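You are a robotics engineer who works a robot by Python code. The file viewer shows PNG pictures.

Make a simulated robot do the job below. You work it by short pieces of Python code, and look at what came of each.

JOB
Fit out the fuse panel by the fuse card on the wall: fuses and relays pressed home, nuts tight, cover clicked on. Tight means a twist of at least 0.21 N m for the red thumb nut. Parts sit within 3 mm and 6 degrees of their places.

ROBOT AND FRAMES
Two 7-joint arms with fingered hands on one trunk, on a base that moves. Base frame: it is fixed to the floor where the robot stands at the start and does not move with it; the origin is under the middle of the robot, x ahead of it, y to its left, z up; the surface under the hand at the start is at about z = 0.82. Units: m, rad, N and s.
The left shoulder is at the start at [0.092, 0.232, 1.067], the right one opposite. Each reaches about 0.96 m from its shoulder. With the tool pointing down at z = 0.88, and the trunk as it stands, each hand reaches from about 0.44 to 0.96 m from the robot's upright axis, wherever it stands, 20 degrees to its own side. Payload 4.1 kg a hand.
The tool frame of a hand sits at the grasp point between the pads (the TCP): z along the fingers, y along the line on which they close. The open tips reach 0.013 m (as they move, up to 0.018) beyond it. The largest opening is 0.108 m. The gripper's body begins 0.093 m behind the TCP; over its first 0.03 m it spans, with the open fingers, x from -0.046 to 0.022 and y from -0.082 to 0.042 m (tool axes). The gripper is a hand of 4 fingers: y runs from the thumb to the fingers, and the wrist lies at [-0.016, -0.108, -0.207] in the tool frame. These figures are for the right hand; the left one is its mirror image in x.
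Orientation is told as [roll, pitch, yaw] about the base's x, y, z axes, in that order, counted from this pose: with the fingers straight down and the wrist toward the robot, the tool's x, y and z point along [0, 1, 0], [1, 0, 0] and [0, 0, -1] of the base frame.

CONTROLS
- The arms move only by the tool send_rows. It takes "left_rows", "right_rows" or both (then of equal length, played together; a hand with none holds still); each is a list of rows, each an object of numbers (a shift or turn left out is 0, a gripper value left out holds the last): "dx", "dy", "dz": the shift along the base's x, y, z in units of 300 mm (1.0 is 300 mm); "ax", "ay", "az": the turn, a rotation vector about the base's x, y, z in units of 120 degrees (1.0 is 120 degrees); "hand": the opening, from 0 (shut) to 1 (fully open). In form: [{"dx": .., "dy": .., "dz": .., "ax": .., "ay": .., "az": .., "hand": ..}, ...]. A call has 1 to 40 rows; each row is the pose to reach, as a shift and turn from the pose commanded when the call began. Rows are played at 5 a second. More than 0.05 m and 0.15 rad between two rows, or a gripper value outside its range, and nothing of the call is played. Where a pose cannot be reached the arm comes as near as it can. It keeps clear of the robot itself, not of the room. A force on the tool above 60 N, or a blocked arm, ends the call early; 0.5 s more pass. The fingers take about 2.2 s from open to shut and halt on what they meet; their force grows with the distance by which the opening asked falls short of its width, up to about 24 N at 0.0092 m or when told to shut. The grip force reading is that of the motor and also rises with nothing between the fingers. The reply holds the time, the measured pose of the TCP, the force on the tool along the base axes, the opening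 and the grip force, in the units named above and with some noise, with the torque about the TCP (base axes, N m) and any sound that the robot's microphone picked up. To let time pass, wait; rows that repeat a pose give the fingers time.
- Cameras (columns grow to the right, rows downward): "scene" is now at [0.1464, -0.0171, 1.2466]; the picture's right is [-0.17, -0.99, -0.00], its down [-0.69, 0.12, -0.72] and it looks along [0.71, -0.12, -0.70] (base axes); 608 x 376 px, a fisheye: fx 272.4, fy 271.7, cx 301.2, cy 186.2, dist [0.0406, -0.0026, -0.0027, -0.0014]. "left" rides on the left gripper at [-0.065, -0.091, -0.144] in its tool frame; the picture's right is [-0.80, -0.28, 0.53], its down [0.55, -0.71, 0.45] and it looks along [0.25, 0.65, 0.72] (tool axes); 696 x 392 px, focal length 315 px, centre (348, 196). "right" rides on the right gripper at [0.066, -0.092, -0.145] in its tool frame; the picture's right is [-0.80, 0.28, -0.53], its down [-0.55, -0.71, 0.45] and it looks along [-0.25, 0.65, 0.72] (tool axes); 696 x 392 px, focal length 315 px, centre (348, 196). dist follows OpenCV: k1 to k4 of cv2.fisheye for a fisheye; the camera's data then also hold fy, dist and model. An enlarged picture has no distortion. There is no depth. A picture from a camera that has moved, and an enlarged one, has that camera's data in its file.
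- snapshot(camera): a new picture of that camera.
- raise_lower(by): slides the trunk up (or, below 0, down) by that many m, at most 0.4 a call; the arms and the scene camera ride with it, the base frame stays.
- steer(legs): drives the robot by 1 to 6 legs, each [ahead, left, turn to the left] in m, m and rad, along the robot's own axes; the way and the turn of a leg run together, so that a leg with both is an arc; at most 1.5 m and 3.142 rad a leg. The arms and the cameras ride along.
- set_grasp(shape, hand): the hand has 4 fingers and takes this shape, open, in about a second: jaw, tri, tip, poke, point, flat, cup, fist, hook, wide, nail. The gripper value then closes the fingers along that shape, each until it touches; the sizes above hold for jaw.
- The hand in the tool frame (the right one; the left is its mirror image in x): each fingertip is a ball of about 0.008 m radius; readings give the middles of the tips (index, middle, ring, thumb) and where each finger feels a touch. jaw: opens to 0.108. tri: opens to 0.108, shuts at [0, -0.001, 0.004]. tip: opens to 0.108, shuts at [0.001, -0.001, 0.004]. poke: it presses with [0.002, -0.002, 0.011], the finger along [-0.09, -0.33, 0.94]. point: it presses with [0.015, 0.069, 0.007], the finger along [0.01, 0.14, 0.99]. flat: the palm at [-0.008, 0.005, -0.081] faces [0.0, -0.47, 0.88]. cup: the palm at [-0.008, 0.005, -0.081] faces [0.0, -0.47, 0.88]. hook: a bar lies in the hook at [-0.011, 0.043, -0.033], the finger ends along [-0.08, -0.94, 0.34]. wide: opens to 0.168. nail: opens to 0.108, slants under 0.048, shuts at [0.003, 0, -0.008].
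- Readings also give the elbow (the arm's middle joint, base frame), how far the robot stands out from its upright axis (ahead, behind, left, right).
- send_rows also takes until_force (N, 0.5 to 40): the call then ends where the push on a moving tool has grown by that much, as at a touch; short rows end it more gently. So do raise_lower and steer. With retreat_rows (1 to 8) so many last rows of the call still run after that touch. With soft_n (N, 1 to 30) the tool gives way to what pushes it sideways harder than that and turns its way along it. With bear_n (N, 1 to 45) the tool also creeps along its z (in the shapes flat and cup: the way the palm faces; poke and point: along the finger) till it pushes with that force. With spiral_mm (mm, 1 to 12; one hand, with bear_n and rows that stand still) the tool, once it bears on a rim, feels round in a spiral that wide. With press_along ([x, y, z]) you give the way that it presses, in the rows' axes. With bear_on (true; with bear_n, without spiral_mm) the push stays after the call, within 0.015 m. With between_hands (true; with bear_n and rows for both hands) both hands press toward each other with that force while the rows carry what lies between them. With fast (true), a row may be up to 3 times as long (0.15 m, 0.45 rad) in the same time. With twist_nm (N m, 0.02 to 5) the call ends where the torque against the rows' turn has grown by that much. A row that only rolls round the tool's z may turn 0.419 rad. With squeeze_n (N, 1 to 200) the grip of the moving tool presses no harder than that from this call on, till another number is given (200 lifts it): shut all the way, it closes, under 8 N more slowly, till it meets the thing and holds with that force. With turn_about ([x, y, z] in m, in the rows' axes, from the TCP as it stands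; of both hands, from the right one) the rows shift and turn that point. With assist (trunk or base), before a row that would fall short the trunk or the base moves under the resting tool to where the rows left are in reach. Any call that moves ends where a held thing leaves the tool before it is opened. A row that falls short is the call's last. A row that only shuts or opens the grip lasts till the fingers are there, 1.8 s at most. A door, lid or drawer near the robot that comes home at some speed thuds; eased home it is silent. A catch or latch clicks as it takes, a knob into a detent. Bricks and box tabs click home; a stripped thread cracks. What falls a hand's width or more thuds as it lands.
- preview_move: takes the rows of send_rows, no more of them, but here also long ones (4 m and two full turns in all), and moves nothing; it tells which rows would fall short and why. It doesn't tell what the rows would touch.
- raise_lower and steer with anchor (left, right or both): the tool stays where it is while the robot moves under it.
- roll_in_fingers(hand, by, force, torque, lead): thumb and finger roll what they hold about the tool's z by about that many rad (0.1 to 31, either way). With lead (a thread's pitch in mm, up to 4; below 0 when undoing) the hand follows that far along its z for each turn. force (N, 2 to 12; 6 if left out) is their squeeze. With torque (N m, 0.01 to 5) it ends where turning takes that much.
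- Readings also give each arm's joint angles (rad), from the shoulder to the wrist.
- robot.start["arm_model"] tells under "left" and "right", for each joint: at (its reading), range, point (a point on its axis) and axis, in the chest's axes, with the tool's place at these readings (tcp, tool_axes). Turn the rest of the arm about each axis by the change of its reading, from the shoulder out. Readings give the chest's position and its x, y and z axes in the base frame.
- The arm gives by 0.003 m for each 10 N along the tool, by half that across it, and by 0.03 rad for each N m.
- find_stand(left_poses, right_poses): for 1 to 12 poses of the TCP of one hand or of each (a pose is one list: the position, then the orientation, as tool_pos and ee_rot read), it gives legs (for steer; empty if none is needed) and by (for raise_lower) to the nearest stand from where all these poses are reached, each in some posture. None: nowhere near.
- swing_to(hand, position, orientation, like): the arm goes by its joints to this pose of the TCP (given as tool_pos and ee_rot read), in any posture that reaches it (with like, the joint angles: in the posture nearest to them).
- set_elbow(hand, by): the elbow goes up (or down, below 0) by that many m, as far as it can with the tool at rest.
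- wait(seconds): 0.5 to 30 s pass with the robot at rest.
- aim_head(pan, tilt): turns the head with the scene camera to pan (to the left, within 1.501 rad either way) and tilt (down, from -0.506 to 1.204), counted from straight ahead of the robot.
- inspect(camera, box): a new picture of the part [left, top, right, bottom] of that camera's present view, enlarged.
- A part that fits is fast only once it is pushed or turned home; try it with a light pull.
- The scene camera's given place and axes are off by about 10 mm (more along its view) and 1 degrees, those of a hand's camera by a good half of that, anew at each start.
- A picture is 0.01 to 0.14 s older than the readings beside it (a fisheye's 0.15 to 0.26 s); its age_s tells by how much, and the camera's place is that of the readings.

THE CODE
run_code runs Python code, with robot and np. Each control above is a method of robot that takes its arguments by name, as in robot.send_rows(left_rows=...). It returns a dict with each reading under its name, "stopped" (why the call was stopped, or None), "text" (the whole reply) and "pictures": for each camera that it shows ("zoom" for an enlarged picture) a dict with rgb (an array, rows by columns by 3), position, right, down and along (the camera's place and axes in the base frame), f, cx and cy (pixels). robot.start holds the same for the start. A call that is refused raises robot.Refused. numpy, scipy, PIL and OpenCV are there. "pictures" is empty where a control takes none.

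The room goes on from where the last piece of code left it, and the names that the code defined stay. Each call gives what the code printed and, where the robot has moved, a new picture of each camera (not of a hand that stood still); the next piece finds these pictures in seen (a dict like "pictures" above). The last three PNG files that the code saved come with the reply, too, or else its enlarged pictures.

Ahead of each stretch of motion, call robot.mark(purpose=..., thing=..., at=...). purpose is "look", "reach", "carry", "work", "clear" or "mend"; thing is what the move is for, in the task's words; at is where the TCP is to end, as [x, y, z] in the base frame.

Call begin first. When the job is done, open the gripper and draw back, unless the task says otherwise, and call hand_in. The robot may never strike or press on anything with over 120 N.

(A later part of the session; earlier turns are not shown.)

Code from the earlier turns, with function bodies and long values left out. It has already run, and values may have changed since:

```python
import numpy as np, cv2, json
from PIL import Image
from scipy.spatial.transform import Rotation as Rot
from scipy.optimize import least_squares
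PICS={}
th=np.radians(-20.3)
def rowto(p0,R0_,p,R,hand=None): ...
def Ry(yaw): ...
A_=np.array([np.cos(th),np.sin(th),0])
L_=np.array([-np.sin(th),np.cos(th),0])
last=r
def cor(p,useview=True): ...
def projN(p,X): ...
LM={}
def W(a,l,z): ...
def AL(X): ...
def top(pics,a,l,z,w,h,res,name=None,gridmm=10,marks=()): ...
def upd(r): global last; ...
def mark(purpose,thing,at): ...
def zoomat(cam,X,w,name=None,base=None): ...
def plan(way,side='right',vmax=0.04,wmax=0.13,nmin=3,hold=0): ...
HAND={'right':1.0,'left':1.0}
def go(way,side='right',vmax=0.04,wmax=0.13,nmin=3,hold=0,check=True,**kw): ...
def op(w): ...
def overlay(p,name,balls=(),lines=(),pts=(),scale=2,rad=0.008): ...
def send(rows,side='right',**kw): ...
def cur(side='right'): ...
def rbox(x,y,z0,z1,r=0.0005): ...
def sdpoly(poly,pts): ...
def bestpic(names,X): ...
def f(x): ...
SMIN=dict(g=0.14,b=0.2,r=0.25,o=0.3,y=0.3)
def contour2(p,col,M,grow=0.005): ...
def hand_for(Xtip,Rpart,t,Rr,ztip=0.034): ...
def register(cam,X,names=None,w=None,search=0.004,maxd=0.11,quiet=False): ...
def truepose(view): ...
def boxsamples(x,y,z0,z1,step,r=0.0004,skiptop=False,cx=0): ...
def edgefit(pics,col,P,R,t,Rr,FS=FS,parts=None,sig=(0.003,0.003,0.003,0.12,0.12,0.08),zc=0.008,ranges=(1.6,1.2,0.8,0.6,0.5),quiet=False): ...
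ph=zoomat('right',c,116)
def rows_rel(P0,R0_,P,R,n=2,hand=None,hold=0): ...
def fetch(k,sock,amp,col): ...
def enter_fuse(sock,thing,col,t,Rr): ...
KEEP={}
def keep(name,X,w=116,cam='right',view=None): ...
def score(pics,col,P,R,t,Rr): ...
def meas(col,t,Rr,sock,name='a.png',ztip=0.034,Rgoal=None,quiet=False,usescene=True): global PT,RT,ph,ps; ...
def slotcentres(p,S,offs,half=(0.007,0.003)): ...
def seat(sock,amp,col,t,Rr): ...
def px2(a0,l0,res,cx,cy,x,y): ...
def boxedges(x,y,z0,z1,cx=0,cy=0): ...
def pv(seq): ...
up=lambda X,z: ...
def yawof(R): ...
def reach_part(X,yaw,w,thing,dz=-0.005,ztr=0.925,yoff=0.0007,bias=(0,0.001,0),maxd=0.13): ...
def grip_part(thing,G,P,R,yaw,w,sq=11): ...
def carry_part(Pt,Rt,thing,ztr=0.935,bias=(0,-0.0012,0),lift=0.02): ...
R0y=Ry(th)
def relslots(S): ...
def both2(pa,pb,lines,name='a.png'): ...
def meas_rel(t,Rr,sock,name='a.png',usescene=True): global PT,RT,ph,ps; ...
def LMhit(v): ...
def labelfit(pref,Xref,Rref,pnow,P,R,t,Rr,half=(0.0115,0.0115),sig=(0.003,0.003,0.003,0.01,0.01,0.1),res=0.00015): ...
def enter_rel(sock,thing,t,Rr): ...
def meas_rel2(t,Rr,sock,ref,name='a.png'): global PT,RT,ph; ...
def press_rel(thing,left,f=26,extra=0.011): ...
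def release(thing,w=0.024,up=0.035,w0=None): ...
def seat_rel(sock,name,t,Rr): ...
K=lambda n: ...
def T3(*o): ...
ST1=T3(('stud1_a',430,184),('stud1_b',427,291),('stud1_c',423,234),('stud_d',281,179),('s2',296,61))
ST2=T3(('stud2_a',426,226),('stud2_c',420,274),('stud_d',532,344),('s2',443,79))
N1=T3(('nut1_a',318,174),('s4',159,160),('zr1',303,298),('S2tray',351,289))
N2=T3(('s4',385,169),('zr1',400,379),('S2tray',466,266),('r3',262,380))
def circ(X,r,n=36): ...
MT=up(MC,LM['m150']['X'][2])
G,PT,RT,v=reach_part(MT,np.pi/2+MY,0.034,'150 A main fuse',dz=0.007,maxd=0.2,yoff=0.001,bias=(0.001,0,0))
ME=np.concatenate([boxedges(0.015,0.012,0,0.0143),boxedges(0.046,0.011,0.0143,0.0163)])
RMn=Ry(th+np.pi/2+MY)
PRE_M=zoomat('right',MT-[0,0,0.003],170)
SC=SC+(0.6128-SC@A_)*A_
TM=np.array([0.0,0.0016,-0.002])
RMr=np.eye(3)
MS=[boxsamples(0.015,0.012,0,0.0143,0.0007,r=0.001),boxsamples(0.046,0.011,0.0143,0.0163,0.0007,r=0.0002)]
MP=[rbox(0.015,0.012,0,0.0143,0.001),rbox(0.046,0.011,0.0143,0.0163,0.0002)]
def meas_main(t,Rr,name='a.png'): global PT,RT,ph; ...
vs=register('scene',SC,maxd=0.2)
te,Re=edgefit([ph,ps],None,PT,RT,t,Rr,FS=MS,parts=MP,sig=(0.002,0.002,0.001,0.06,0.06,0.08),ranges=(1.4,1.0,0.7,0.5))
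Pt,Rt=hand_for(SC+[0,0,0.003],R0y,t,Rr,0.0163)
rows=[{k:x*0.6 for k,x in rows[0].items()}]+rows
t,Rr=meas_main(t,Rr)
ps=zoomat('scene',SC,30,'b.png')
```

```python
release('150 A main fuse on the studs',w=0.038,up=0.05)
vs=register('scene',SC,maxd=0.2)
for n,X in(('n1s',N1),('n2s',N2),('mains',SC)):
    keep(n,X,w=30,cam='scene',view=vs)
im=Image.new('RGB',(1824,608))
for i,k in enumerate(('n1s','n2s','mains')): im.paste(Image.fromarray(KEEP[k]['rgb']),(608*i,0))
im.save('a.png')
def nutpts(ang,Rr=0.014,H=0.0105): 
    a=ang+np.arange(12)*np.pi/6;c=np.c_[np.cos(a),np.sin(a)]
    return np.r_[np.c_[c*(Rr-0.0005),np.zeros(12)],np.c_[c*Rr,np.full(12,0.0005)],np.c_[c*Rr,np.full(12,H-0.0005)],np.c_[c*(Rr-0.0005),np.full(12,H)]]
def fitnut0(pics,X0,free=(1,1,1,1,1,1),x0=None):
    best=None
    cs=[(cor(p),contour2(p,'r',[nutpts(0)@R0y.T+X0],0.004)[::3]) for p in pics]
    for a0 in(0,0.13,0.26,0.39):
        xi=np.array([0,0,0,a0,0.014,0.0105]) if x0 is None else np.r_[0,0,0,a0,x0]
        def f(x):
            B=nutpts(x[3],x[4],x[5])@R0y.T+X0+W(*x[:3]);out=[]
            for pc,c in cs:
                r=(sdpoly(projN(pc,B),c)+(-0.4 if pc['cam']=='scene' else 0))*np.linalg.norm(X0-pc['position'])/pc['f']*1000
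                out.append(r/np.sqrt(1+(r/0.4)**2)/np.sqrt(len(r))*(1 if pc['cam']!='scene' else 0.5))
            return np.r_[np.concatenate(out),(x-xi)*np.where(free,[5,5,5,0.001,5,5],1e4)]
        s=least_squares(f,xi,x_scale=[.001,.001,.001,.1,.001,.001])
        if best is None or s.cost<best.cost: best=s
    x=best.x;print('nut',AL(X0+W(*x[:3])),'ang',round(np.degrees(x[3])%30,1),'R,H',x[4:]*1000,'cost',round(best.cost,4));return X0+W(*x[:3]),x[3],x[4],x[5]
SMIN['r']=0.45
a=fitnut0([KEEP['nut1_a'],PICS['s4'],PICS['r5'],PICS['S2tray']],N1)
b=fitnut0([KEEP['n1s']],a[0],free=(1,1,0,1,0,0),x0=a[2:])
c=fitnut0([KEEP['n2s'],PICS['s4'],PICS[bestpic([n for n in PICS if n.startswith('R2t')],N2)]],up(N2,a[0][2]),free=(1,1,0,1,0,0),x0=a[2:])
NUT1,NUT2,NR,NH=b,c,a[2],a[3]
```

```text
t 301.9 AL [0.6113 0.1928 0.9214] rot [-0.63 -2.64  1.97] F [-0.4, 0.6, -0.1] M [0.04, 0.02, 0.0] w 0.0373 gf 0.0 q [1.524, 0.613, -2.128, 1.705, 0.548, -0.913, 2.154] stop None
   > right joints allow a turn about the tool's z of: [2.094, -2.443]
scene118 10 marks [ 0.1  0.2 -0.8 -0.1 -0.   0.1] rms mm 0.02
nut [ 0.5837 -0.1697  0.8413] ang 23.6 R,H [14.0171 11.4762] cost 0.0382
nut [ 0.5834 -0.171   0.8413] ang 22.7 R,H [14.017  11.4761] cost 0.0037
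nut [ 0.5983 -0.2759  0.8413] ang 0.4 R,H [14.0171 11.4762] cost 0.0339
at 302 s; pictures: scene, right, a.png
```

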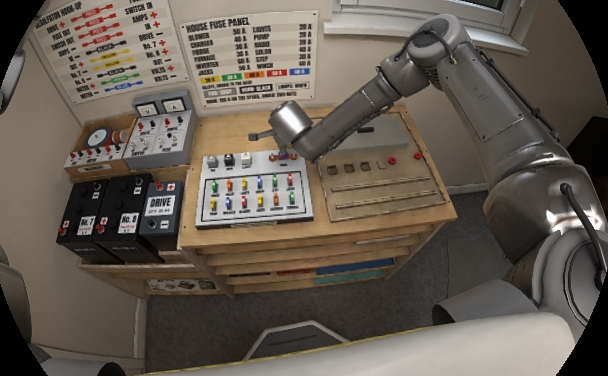

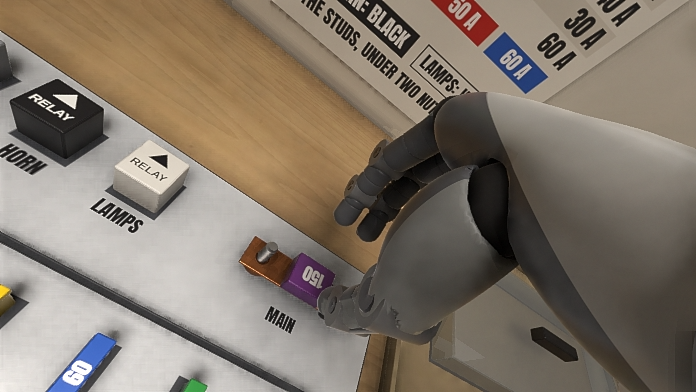

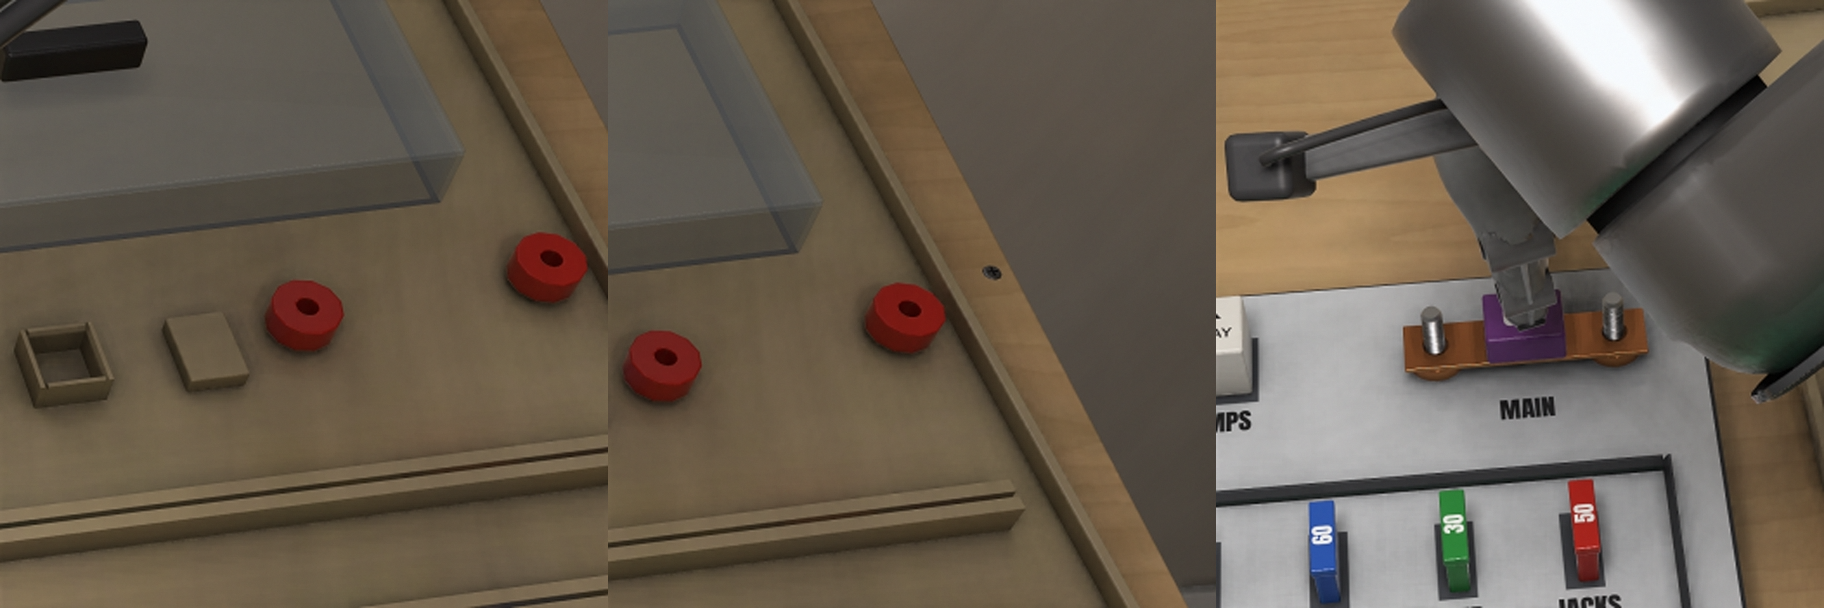

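```python
NX=NUT1[0];NY=np.radians(-7.5)
mark('reach','red thumb nut',NX)
r=upd(robot.set_grasp(shape='tip',hand='right'));HAND['right']=1.0;print(r['right_fingertips'])
def reach_part(X,yaw,w,thing,dz=-0.005,ztr=0.925,yoff=0.0007,bias=(0,0.001,0),maxd=0.13,reg=True):
    Rg_=Ry(th+yaw);G0=X+Rg_@[0,yoff,0]+[0,0,dz];G=G0+W(*bias);P,R=cur();y0=yawof(R)
    mark('reach',thing,G0)
    d=(G-P)*[1,1,0];n=d/np.linalg.norm(d);h0=HAND['right']
    go([(up(P+0.035*n,max(ztr,P[2])),Ry(th+y0+(yaw-y0)*0.12),h0+(op(w)-h0)*0.12),(up(G-0.025*n,min(ztr-0.005,G[2]+0.06)),Ry(th+yaw+(y0-yaw)*0.05),op(w)),(G+[0,0,0.024],Rg_,None,0.025),(G,Rg_,None,0.011)])
    P,R=cur();return G0,P,R
G,PT,RT=reach_part(NX,NY,0.04,'red thumb nut',dz=0.003,yoff=0.0005,bias=(0,0.0005,0))
print(last['right_fingertips'])
def nutmodel(x,P,R,ang):
    return (nutpts(ang+x[5],NR,NH)-[0,0,0.005])@Rot.from_rotvec([x[3],x[4],0]).as_matrix().T@R.T+P+R@(x[:3]+[0,0,0.005])
def fitnut(pics,P,R,t0,sig=(0.003,0.003,0.001,0.01,0.01),ang0=None,rot0=(0,0)):
    best=None
    for a0 in([ang0] if ang0 is not None else(0,0.13,0.26,0.39)):
        x0=np.r_[t0,rot0,0];x=x0.copy()
        for cs,grow in((1.5,0.005),(0.6,0.002),(0.25,0.0015)):
            dat=[(cor(p),contour2(p,'r',[nutmodel(x,P,R,a0)],grow)) for p in pics];dat=[(pc,c[::max(1,len(c)//400)]) for pc,c in dat]
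            def res(x):
                B=nutmodel(x,P,R,a0);return [(sdpoly(projN(pc,B),c)+(-0.4 if pc['cam']=='scene' else 0))*((P-pc['position'])@pc['along'])/pc['f']*1000 for pc,c in dat]
            def f(x):
                return np.r_[np.concatenate([np.where(r>0,r/np.sqrt(np.sqrt(1+(r/(2*cs))**2)),r/np.sqrt(1+(r/cs)**2))/np.sqrt(len(r)/20)/(0.12 if d[0]['cam']!='scene' else 0.25) for r,d in zip(res(x),dat)]),(x-x0)/np.r_[sig,0.3]]
            s=least_squares(f,x,x_scale=[.001]*3+[.05]*3);x=s.x
        if best is None or s.cost<best[0]: best=(s.cost,x,a0,[round(float((np.abs(r)<0.3).mean()),2) for r in res(x)])
    _,x,a0,inl=best;print('nut top centre (tool mm)',np.round(x[:3]*1000,2),'tilt',np.round(np.degrees(x[3:5]),1),'vertex angle',round(np.degrees(a0+x[5])%30,1),inl)
    B=nutmodel(x,P,R,a0);return x,a0+x[5],[np.r_[B[12:24],B[12:13]],np.r_[B[24:36],B[24:25]]]
ph=zoomat('right',NX-[0,0,0.005],180)
x,ang,lines=fitnut([ph],PT,RT,RT.T@(NX-PT));overlay(ph,'a.png',lines=lines,balls=[PT+RT@np.array(last['right_fingertips'][i]) for i in(0,3)])
print(RT.T@(NX-PT)*1000)
```

```text
[[0.001, 0.0606, 0.0039], [-0.01, -0.0047, -0.048], [-0.0265, -0.0077, -0.0605], [-0.0062, -0.0613, 0.0017]]
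t 306.3 AL [ 0.5819 -0.1721  0.8513] rot [ 0.11 -0.92 -7.32] F [-5.4, 0.7, 14.1] M [-0.22, -0.5, -0.07] w 0.0389 gf 0.1 q [1.15, 1.225, -2.084, 1.627, 0.098, -0.524, 2.164] stop None
   > right_touch: [[0.0015, 0.0388, -0.007], -, -, -]
   > right joints allow a turn about the tool's z of: [2.793, -1.92]
[[0.0004, 0.0258, 0.0042], [-0.0087, -0.004, -0.0506], [-0.0268, -0.0082, -0.0587], [-0.0011, -0.0291, 0.003]]
nut top centre (tool mm) [ 2.09  0.87 10.51] tilt [0.2 0. ] vertex angle 16.5 [0.87]
[ 1.1122 -1.2726  9.6609]
at 306 s; pictures: scene, right, a.png
```

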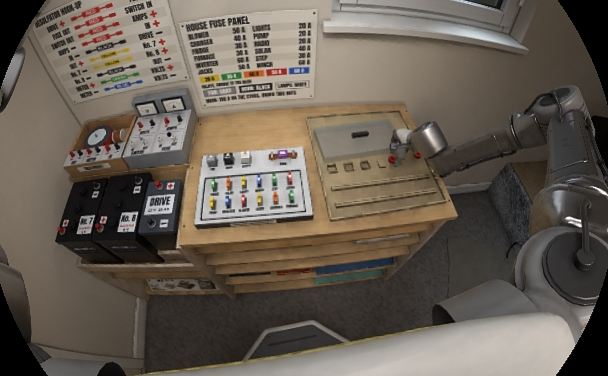

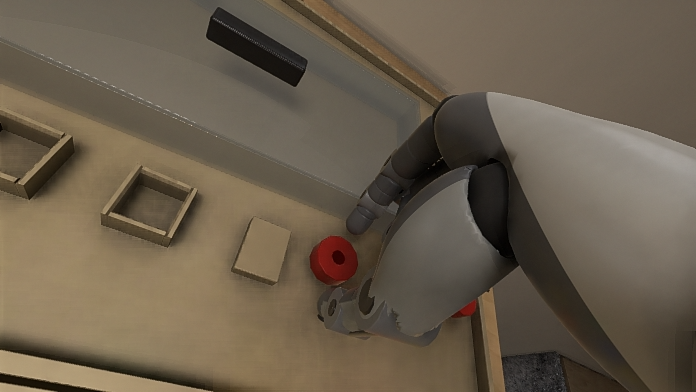

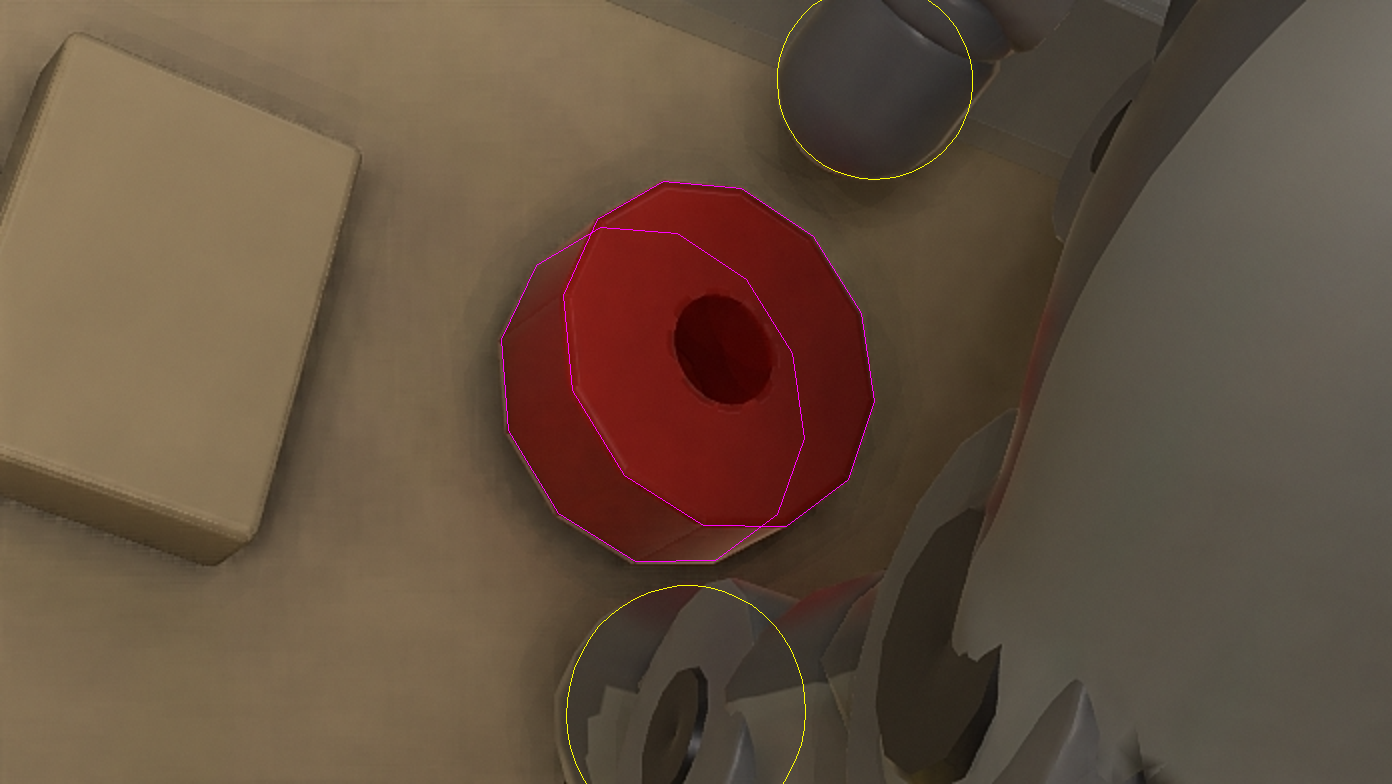

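```python
NXm=PT+RT@x[:3];print(AL(NXm),AL(NX))
NX=up((NXm+NX)/2,NX[2]);NY=np.radians(51.5);Rn=Ry(th+NY)
Gc=G+W(0,0.0005,0);Rc0=Ry(th+np.radians(-7.5))
G=NX+Rn@[0,0.001,0]+[0,0,0.004]
mark('mend','red thumb nut',G)
_cur=cur;cur=lambda side='right':(Gc,Rc0)
try: rows,h=plan([(Gc+[0,0,0.018]-0.002*A_,Ry(th-0.1),op(0.038),0.012),(G+[0,0,0.016],Ry(th+NY-0.08),None),(G,Rn,None,0.008)])
finally: cur=_cur
print(robot.preview_move(right_rows=rows)['text'])
send(rows);PT,RT=cur()
ph=zoomat('right',NX-[0,0,0.005],180)
x,ang,lines=fitnut([ph],PT,RT,RT.T@(NX-PT));overlay(ph,'a.png',lines=lines,balls=[PT+RT@np.array(last['right_fingertips'][i]) for i in(0,3)])
print(RT.T@(NX-PT)*1000,last['right_fingertips']);ps=zoomat('scene',NX+0.03*A_+0.03*L_,70,'b.png')
```

```text
[ 0.5857 -0.1703  0.8404] [ 0.5834 -0.171   0.8413]
every row is in reach
right fingertips at the last pose, as now bent (base frame): [[0.511, -0.349, 0.842], [0.49, -0.372, 0.897], [0.496, -0.39, 0.905], [0.465, -0.379, 0.843]]
t 309.7 AL [ 0.5855 -0.1698  0.8458] rot [ 0.11  0.06 51.35] F [-0.7, 0.4, 0.3] M [-0.01, 0.01, 0.01] w 0.0378 gf 0.0 q [0.887, 1.194, -1.674, 1.161, -0.278, 0.469, 1.517] stop None
   > right joints allow a turn about the tool's z of: [3.665, -0.873]
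nut top centre (tool mm) [ 0.49 -1.45  3.53] tilt [-0.1  0.1] vertex angle 15.5 [0.84]
[1.0274 0.5025 4.3413] [[-0.0001, 0.0281, 0.005], [-0.0087, -0.004, -0.0506], [-0.0268, -0.0082, -0.0587], [-0.0014, -0.0282, 0.0025]]
at 310 s; pictures: scene, right, a.png, b.png
```

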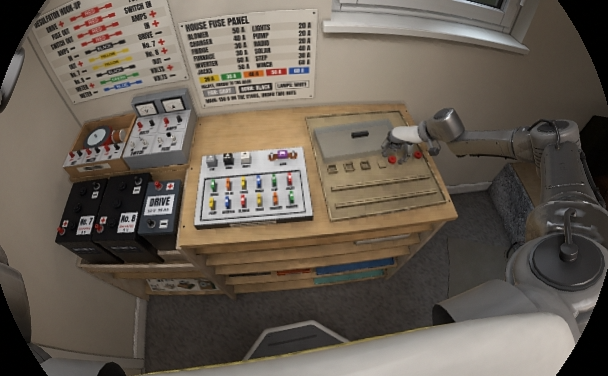

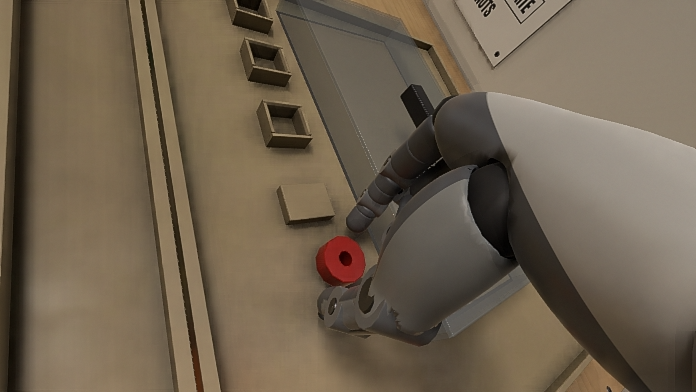

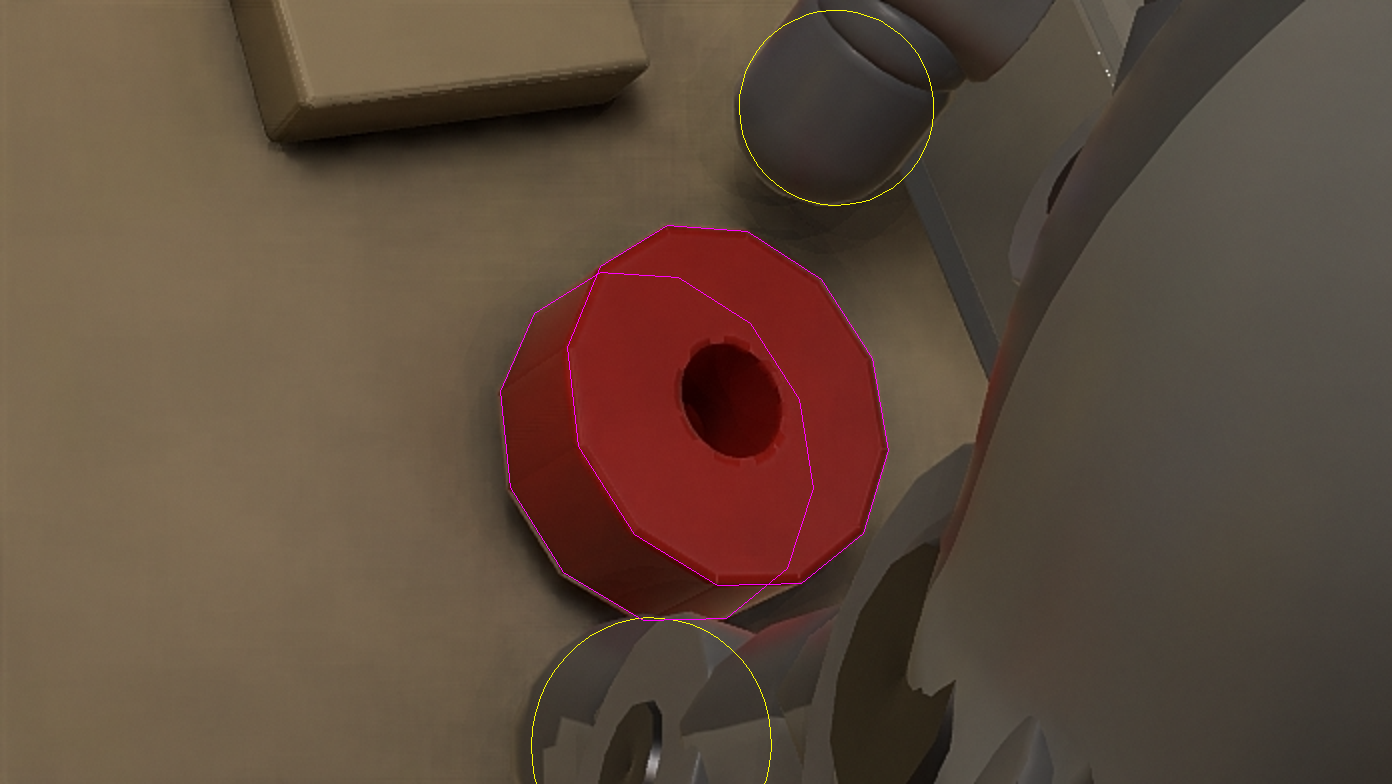

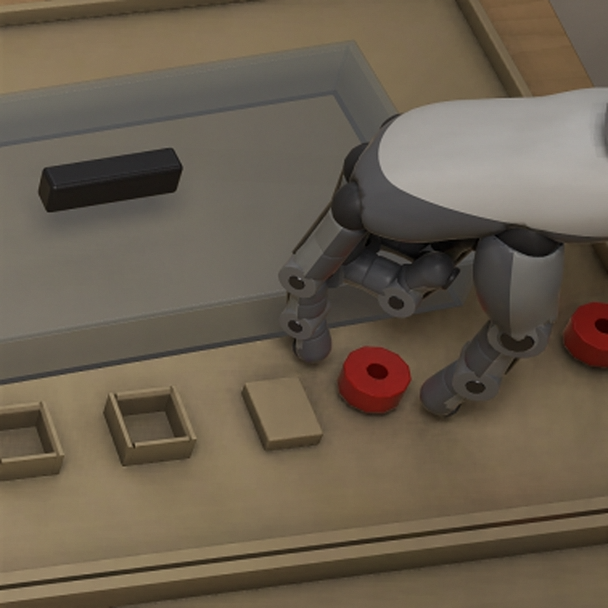

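```python
vs=register('scene',SC,maxd=0.2)
pc1=keep('cov1',W(0.69,-0.08,0.84),w=120,cam='scene',view=vs);Image.fromarray(pc1['rgb']).save('a.png')
top([cor(pc1)],0.69,-0.11,0.826,0.21,0.14,0.0004,'b.png',20)
top(['S2tray'],0.69,-0.11,0.826,0.21,0.14,0.0004,'c.png',20);
```

```text
scene119 10 marks [-0.   0.2 -0.9 -0.1 -0.1  0.1] rms mm 0.02
at 310 s; pictures: a.png, b.png, c.png
```

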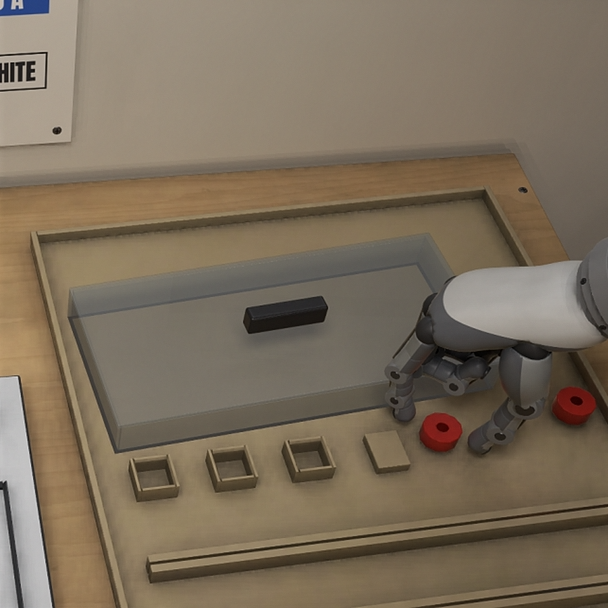

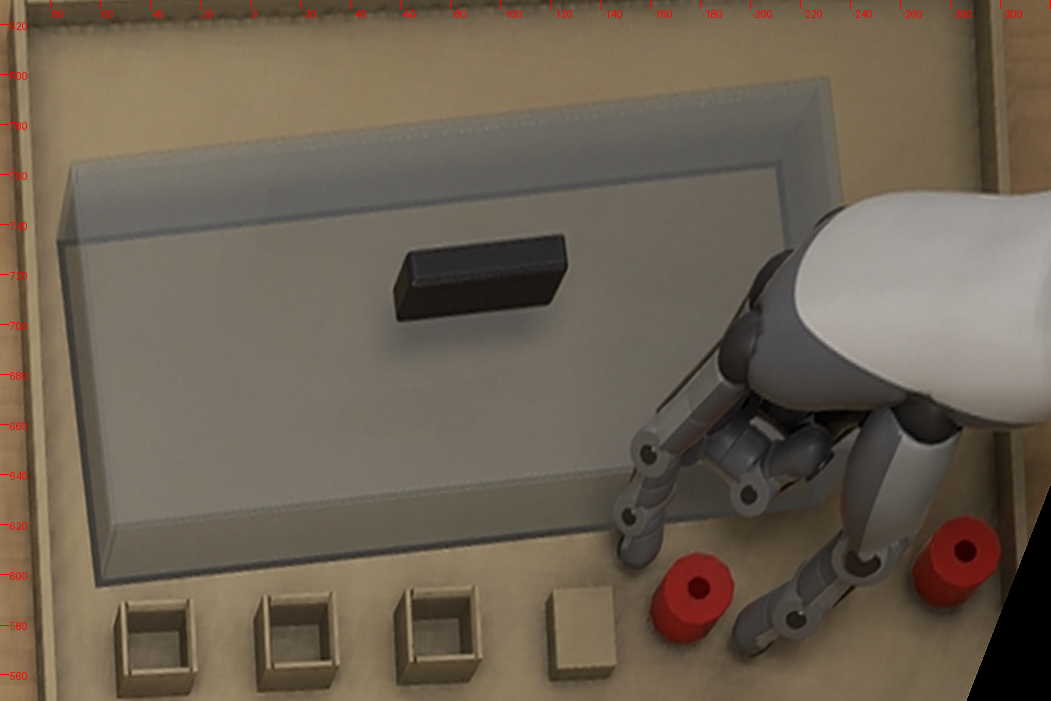

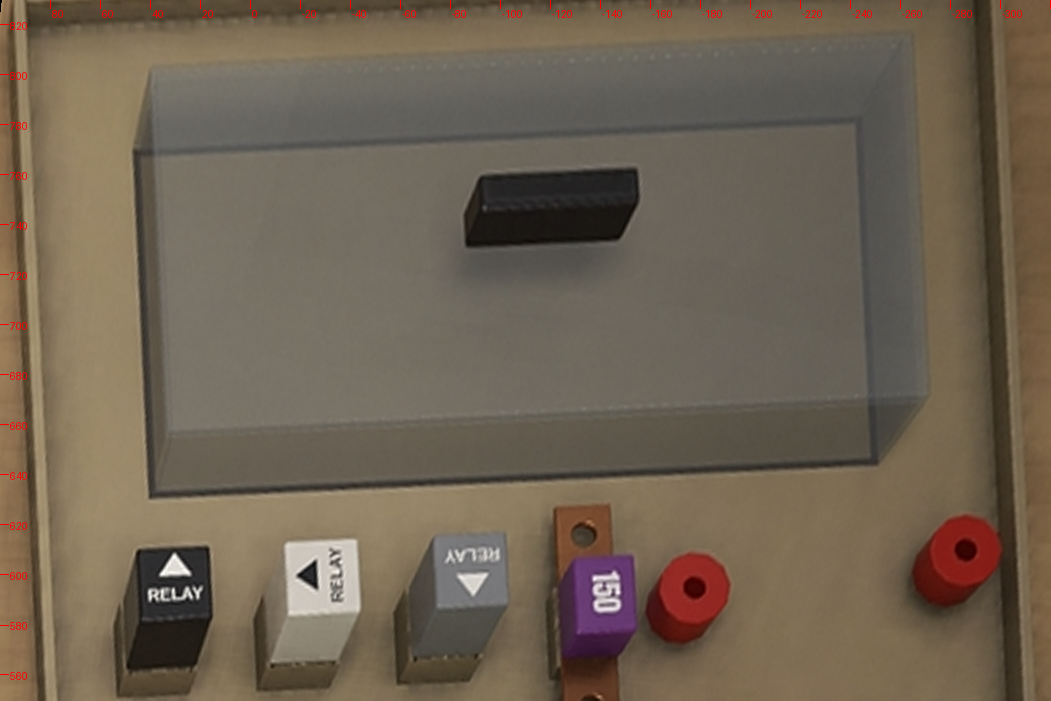

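```python
tn=np.array([0.0003,-0.0012,0.0039])
Gn=PT+RT@(tn-[0,-0.0005,-0.0013])
mark('reach','red thumb nut',Gn)
r=rowto(PT,RT,Gn,Rn)
rows=[dict({k:x_*0.4 for k,x_ in r.items()},hand=op(0.033)),dict({k:x_*0.85 for k,x_ in r.items()},hand=op(0.031)),dict(r,hand=op(0.031)),dict(r,hand=0.0)]
send(rows,squeeze_n=9);PT,RT=cur();print(last['right_fingertips'])
ph=zoomat('right',NX-[0,0,0.005],150)
x,ang,lines=fitnut([ph],PT,RT,RT.T@(NX-PT),sig=(0.003,0.003,0.001,0.1,0.1));overlay(ph,'a.png',lines=lines)
```

```text
t 311.6 AL [ 0.5836 -0.1704  0.8426] rot [-0.11 -0.29 51.41] F [-0.8, -0.4, -0.3] M [0.01, 0.02, 0.03] w 0.025 gf 9.3 q [0.874, 1.19, -1.662, 1.162, -0.274, 0.459, 1.503] stop None
   > right_touch: [[-0.0017, 0.0125, 0.0039], -, -, [-0.0008, -0.0136, 0.0033]]
   > right joints allow a turn about the tool's z of: [3.665, -0.873]
[[0.0006, 0.0177, 0.0046], [-0.0079, -0.0038, -0.0577], [-0.0272, -0.0081, -0.0643], [-0.001, -0.0202, 0.0031]]
nut top centre (tool mm) [-0.49 -1.15 -0.74] tilt [-0.3  0.5] vertex angle 16.9 [0.6]
at 312 s; pictures: scene, right, a.png
```

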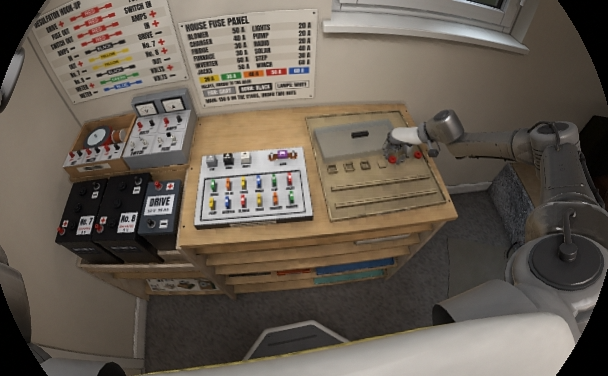

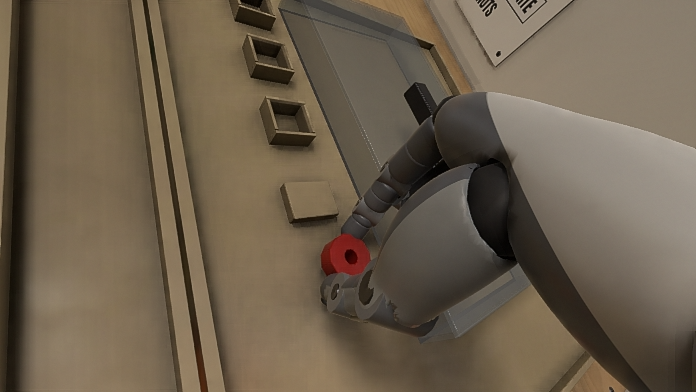

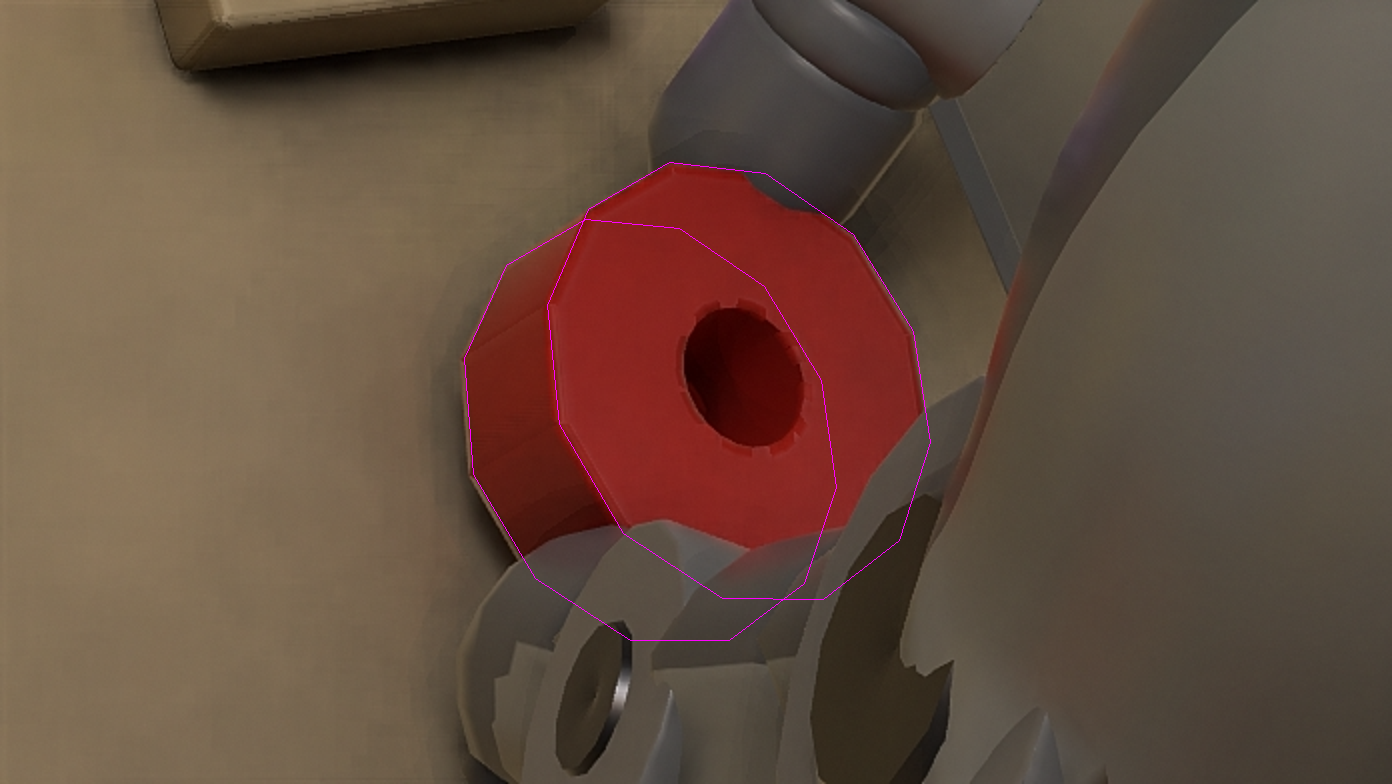

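```python
TNut=x[:3].copy()
def carry_nut(S,thing,hover=0.007):
    P,R=cur();Pt=S+[0,0,hover+0.016]-R0y@TNut;mark('carry',thing,Pt);y0=yawof(R)
    d=(Pt-P)*[1,1,0];n=d/np.linalg.norm(d)
    return go([(P+[0,0,0.025],R,None,0.013),(up(P+0.025*n,0.935),Ry(th+y0*0.92),None),(up(Pt-0.02*n,0.945),Ry(th+y0*0.04),None,0.033),(Pt+[0,0,0.014],R0y,None,0.013),(Pt+[0,0,0.001],R0y,None,0.008),(Pt,R0y,None,0.001)])
def meas_nut(S,t0,name='a.png',usescene=False,sigz=0.0008,ang0=None):
    global ph,ps,PT,RT
    vh=register('right',S,maxd=0.25,quiet=True);PT,RT=truepose(vh)
    ph=zoomat('right',PT+RT@(t0+[0,0,0.01]),160);ph['view']=vh;pics=[ph]
    if usescene:
        vs=register('scene',S,maxd=0.2,quiet=True);ps=zoomat('scene',PT+RT@(t0+[0,0,0.01]),30);ps['view']=vs;pics.append(ps)
    x,ang,lines=fitnut(pics,PT,RT,t0,sig=(0.003,0.003,sigz,0.15,0.15),ang0=ang0)
    Rn_=Rot.from_rotvec([x[3],x[4],0]).as_matrix();t=x[:3]+[0,0,0.005]-Rn_@[0,0,0.005]
    bot=PT+RT@(t+Rn_@[0,0,0.016]);ax=RT@Rn_[:,2]
    print('nut bottom - stud top mm',np.round(AL(bot-S)*1000,2),'top z',round((PT+RT@t)[2],4),'axis lean deg (a,l)',np.round(np.degrees(AL(ax)[:2]),1),LMhit(vh))
    if usescene: both2(ph,ps,lines+[circ(S,0.004)],name)
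    else: overlay(ph,name,lines=lines+[circ(S,0.004)])
    return t,Rn_,ang
carry_nut(ST1,'red thumb nut to the left stud');print(last['right_fingertips'])
t,Rr,ang=meas_nut(ST1,TNut)
ps=zoomat('scene',ST1,30,'b.png')
```

```text
t 317.3 AL [0.6129 0.226  0.9023] rot [-0.17  0.11  0.19] F [-0.6, 0.6, 0.5] M [0.04, -0.01, -0.01] w 0.0245 gf 9.0 q [1.557, 0.504, -2.166, 1.614, 0.677, -0.862, 2.169] stop None
   > right_touch: [[-0.0014, 0.0144, 0.0043], -, -, [-0.0008, -0.0139, 0.0034]]
   > right joints allow a turn about the tool's z of: [1.745, -2.094]
[[0.0002, 0.0178, 0.0038], [-0.009, -0.003, -0.0628], [-0.0271, -0.0038, -0.071], [-0.001, -0.0202, 0.0031]]
nut top centre (tool mm) [-0.53 -0.45 -0.67] tilt [2.2 2. ] vertex angle 20.3 [0.49]
nut bottom - stud top mm [-1.25 -2.3   7.86] top z 0.9039 axis lean deg (a,l) [-2.3  1.7] ['tHORN', 'tLAMPS', 'tMAIN']
at 317 s; pictures: scene, right, a.png, b.png
```

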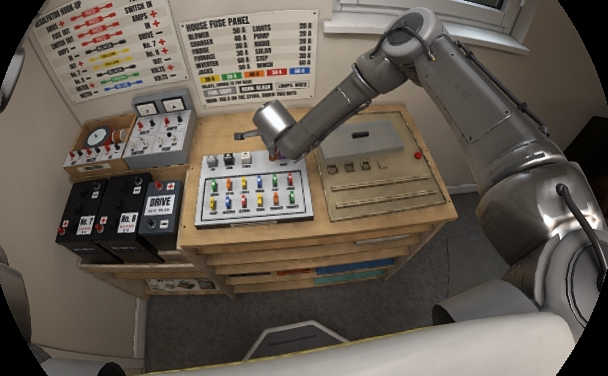

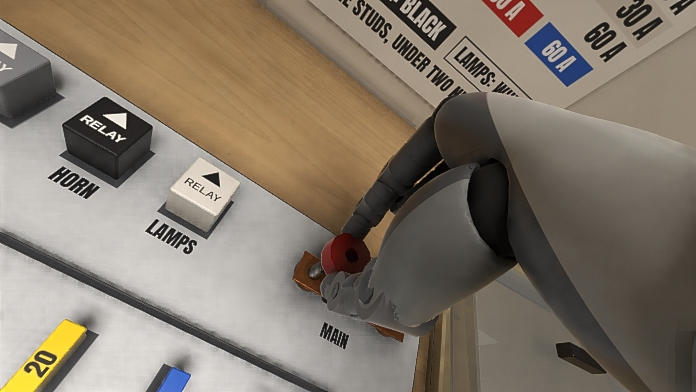

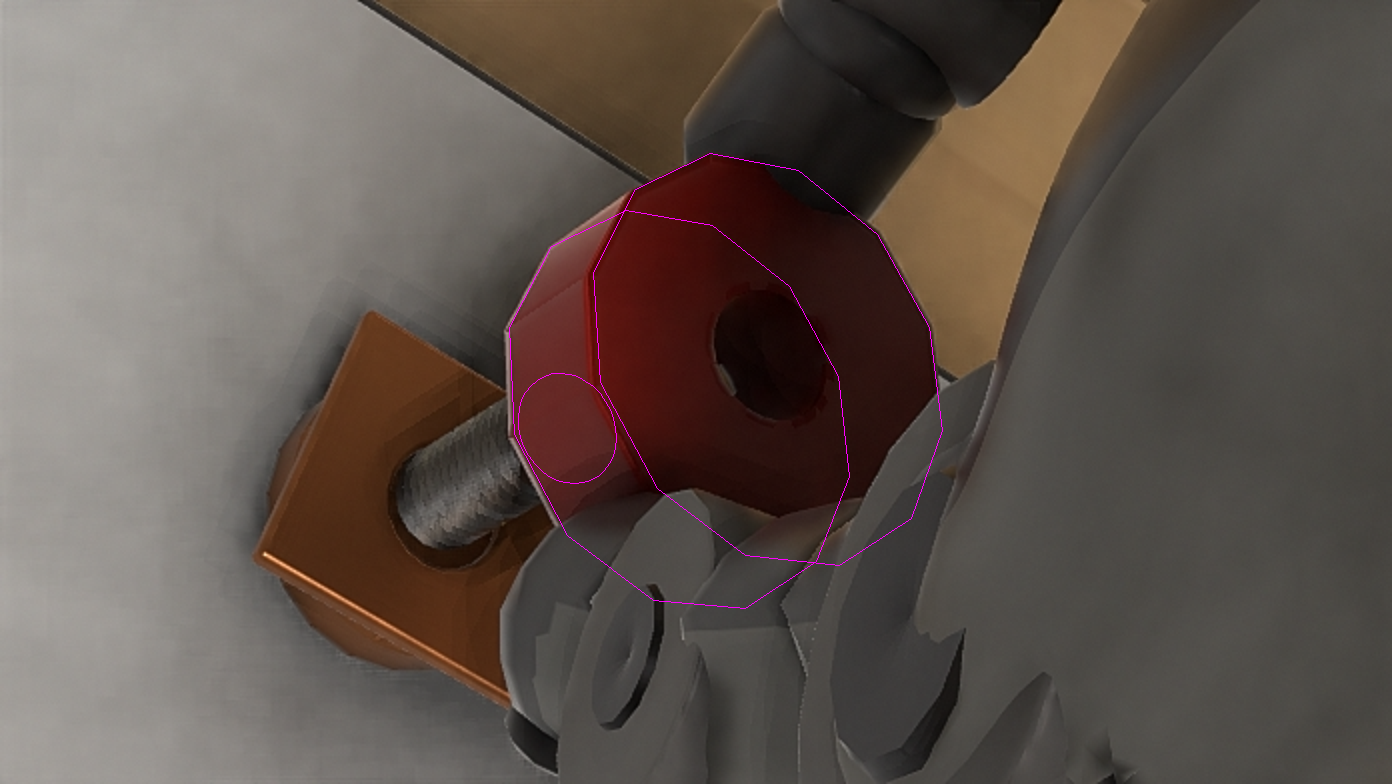

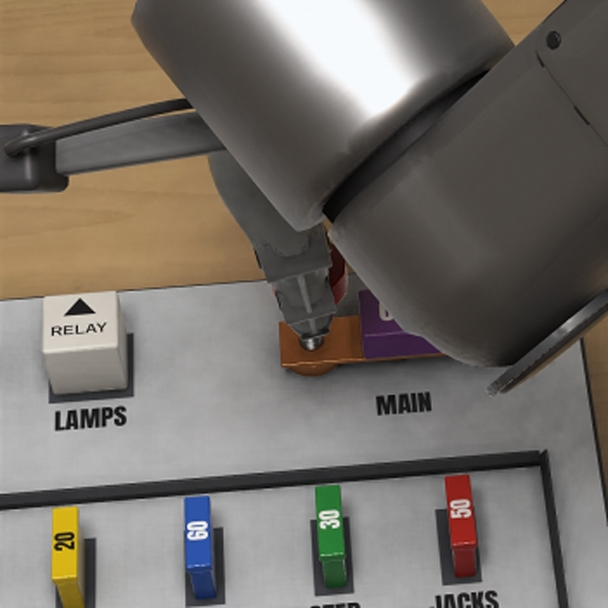

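```python
def set_nut(S,thing,t,Rr):
    Rt=R0y@Rr.T;Pt=S+[0,0,0.002]-Rt@(t+Rr@[0,0,0.016]);Pt[:2]=PT[:2]+(Pt-PT)[:2]*0.9
    mark('carry',thing,Pt-[0,0,0.006])
    rows=[rowto(PT,RT,Pt-[0,0,d],Rt) for d in [0,0.0015,0.003,0.005,0.007,0.009,0.011,0.013,0.015,0.017]]
    rows=[{k:x*0.6 for k,x in rows[0].items()}]+rows
    send(rows,until_force=3)
set_nut(ST1,'red thumb nut onto the left stud',t,Rr)
t,Rr,ang=meas_nut(ST1,t,ang0=ang);print(last['right_fingertips'])
```

```text
t 320.2 AL [0.6131 0.2292 0.8814] rot [-2.01 -2.29  0.42] F [1.3, -3.2, 1.1] M [-0.02, -0.03, 0.03] w 0.0236 gf 9.2 q [1.511, 0.459, -2.171, 1.571, 0.62, -0.915, 2.194] stop stopped in row 11 (right hand): the force on the tool changed by as much as was asked; the commanded pose now lies on the row's line, as far along as the tool got
   > right_touch: [[-0.0014, 0.0136, 0.004], -, -, [-0.0013, -0.0136, 0.0025]]
   > right joints allow a turn about the tool's z of: [1.571, -2.094]
   > stopped in row 11 (right hand): the force on the tool changed by as much as was asked; the commanded pose now lies on the row's line, as far along as the tool got
nut top centre (tool mm) [-0.91  0.17 -0.54] tilt [4.1 3.2] vertex angle 20.1 [0.49]
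nut bottom - stud top mm [  0.05   0.3  -14.05] top z 0.882 axis lean deg (a,l) [-1.7  1. ] ['tHORN', 'tLAMPS', 'tMAIN']
[[0.0007, 0.0196, 0.0041], [-0.0085, -0.0036, -0.0641], [-0.0271, -0.0038, -0.071], [-0.0012, -0.0191, 0.0015]]
at 320 s; pictures: scene, right, a.png
```

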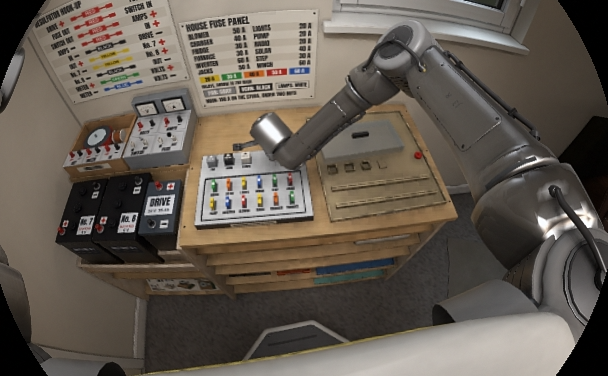

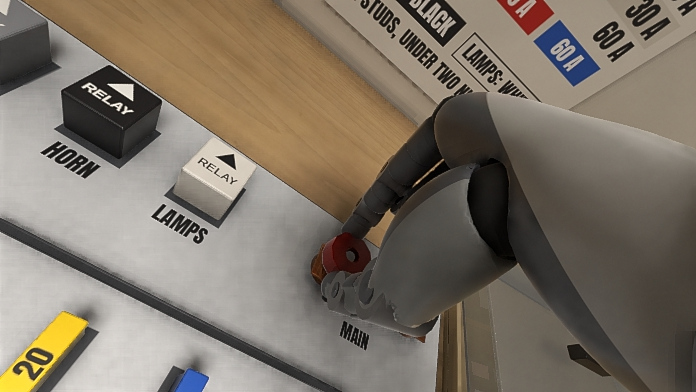

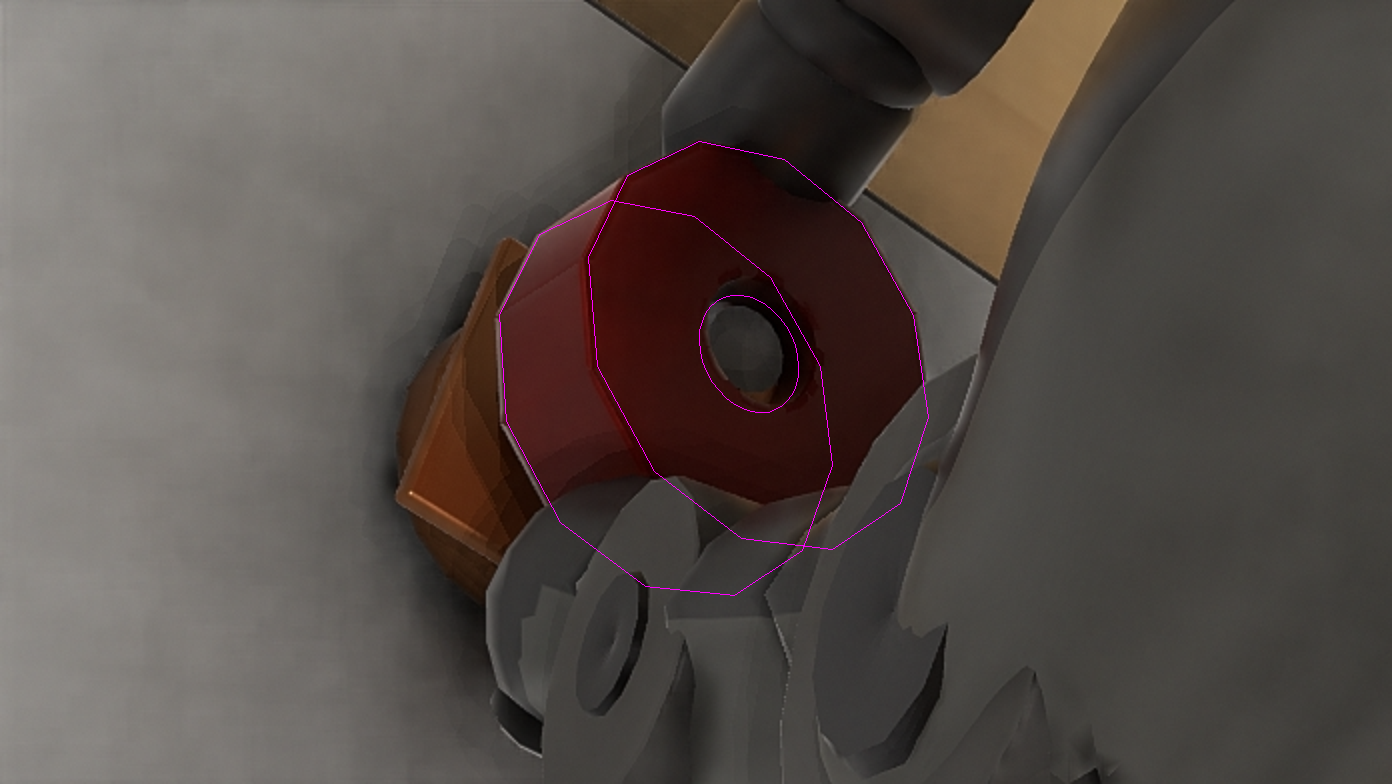

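```python
print(AL(PT-ST1)*1000)
Pt=up(ST1-R0y@np.array([-0.0005,-0.0003,0]),PT[2]);Pt=PT+(Pt-PT)*0.9
mark('work','red thumb nut on the left stud',Pt)
send(rows_rel(PT,RT,Pt,R0y,3,hold=1),bear_n=3)
t,Rr,ang=meas_nut(ST1,t,ang0=ang);print(last['right_fingertips'],AL(PT-ST1)*1000)
```

```text
[0.0103 1.1806 1.3493]
t 321.5 AL [0.6123 0.2287 0.8812] rot [ 0.46 -0.17 -0.15] F [2.1, -1.0, 2.7] M [0.0, -0.07, 0.02] w 0.0247 gf 8.5 q [1.499, 0.483, -2.152, 1.564, 0.637, -0.86, 2.182] stop None
   > right_touch: [[-0.001, 0.0141, 0.0043], -, -, [-0.0001, -0.0127, 0.002]]
   > right joints allow a turn about the tool's z of: [1.571, -2.094]
nut top centre (tool mm) [-0.99  0.54 -0.51] tilt [1.7 0.2] vertex angle 19.6 [0.51]
nut bottom - stud top mm [  0.61  -0.13 -14.77] top z 0.8813 axis lean deg (a,l) [-1.5  0.7] ['tHORN', 'tLAMPS', 'tMAIN']
[[0.0009, 0.0176, 0.0041], [-0.0085, -0.0036, -0.0641], [-0.0271, -0.0038, -0.071], [-0.0012, -0.0191, 0.0015]] [0.3476 0.689  0.7215]
at 322 s; pictures: scene, a.png
```

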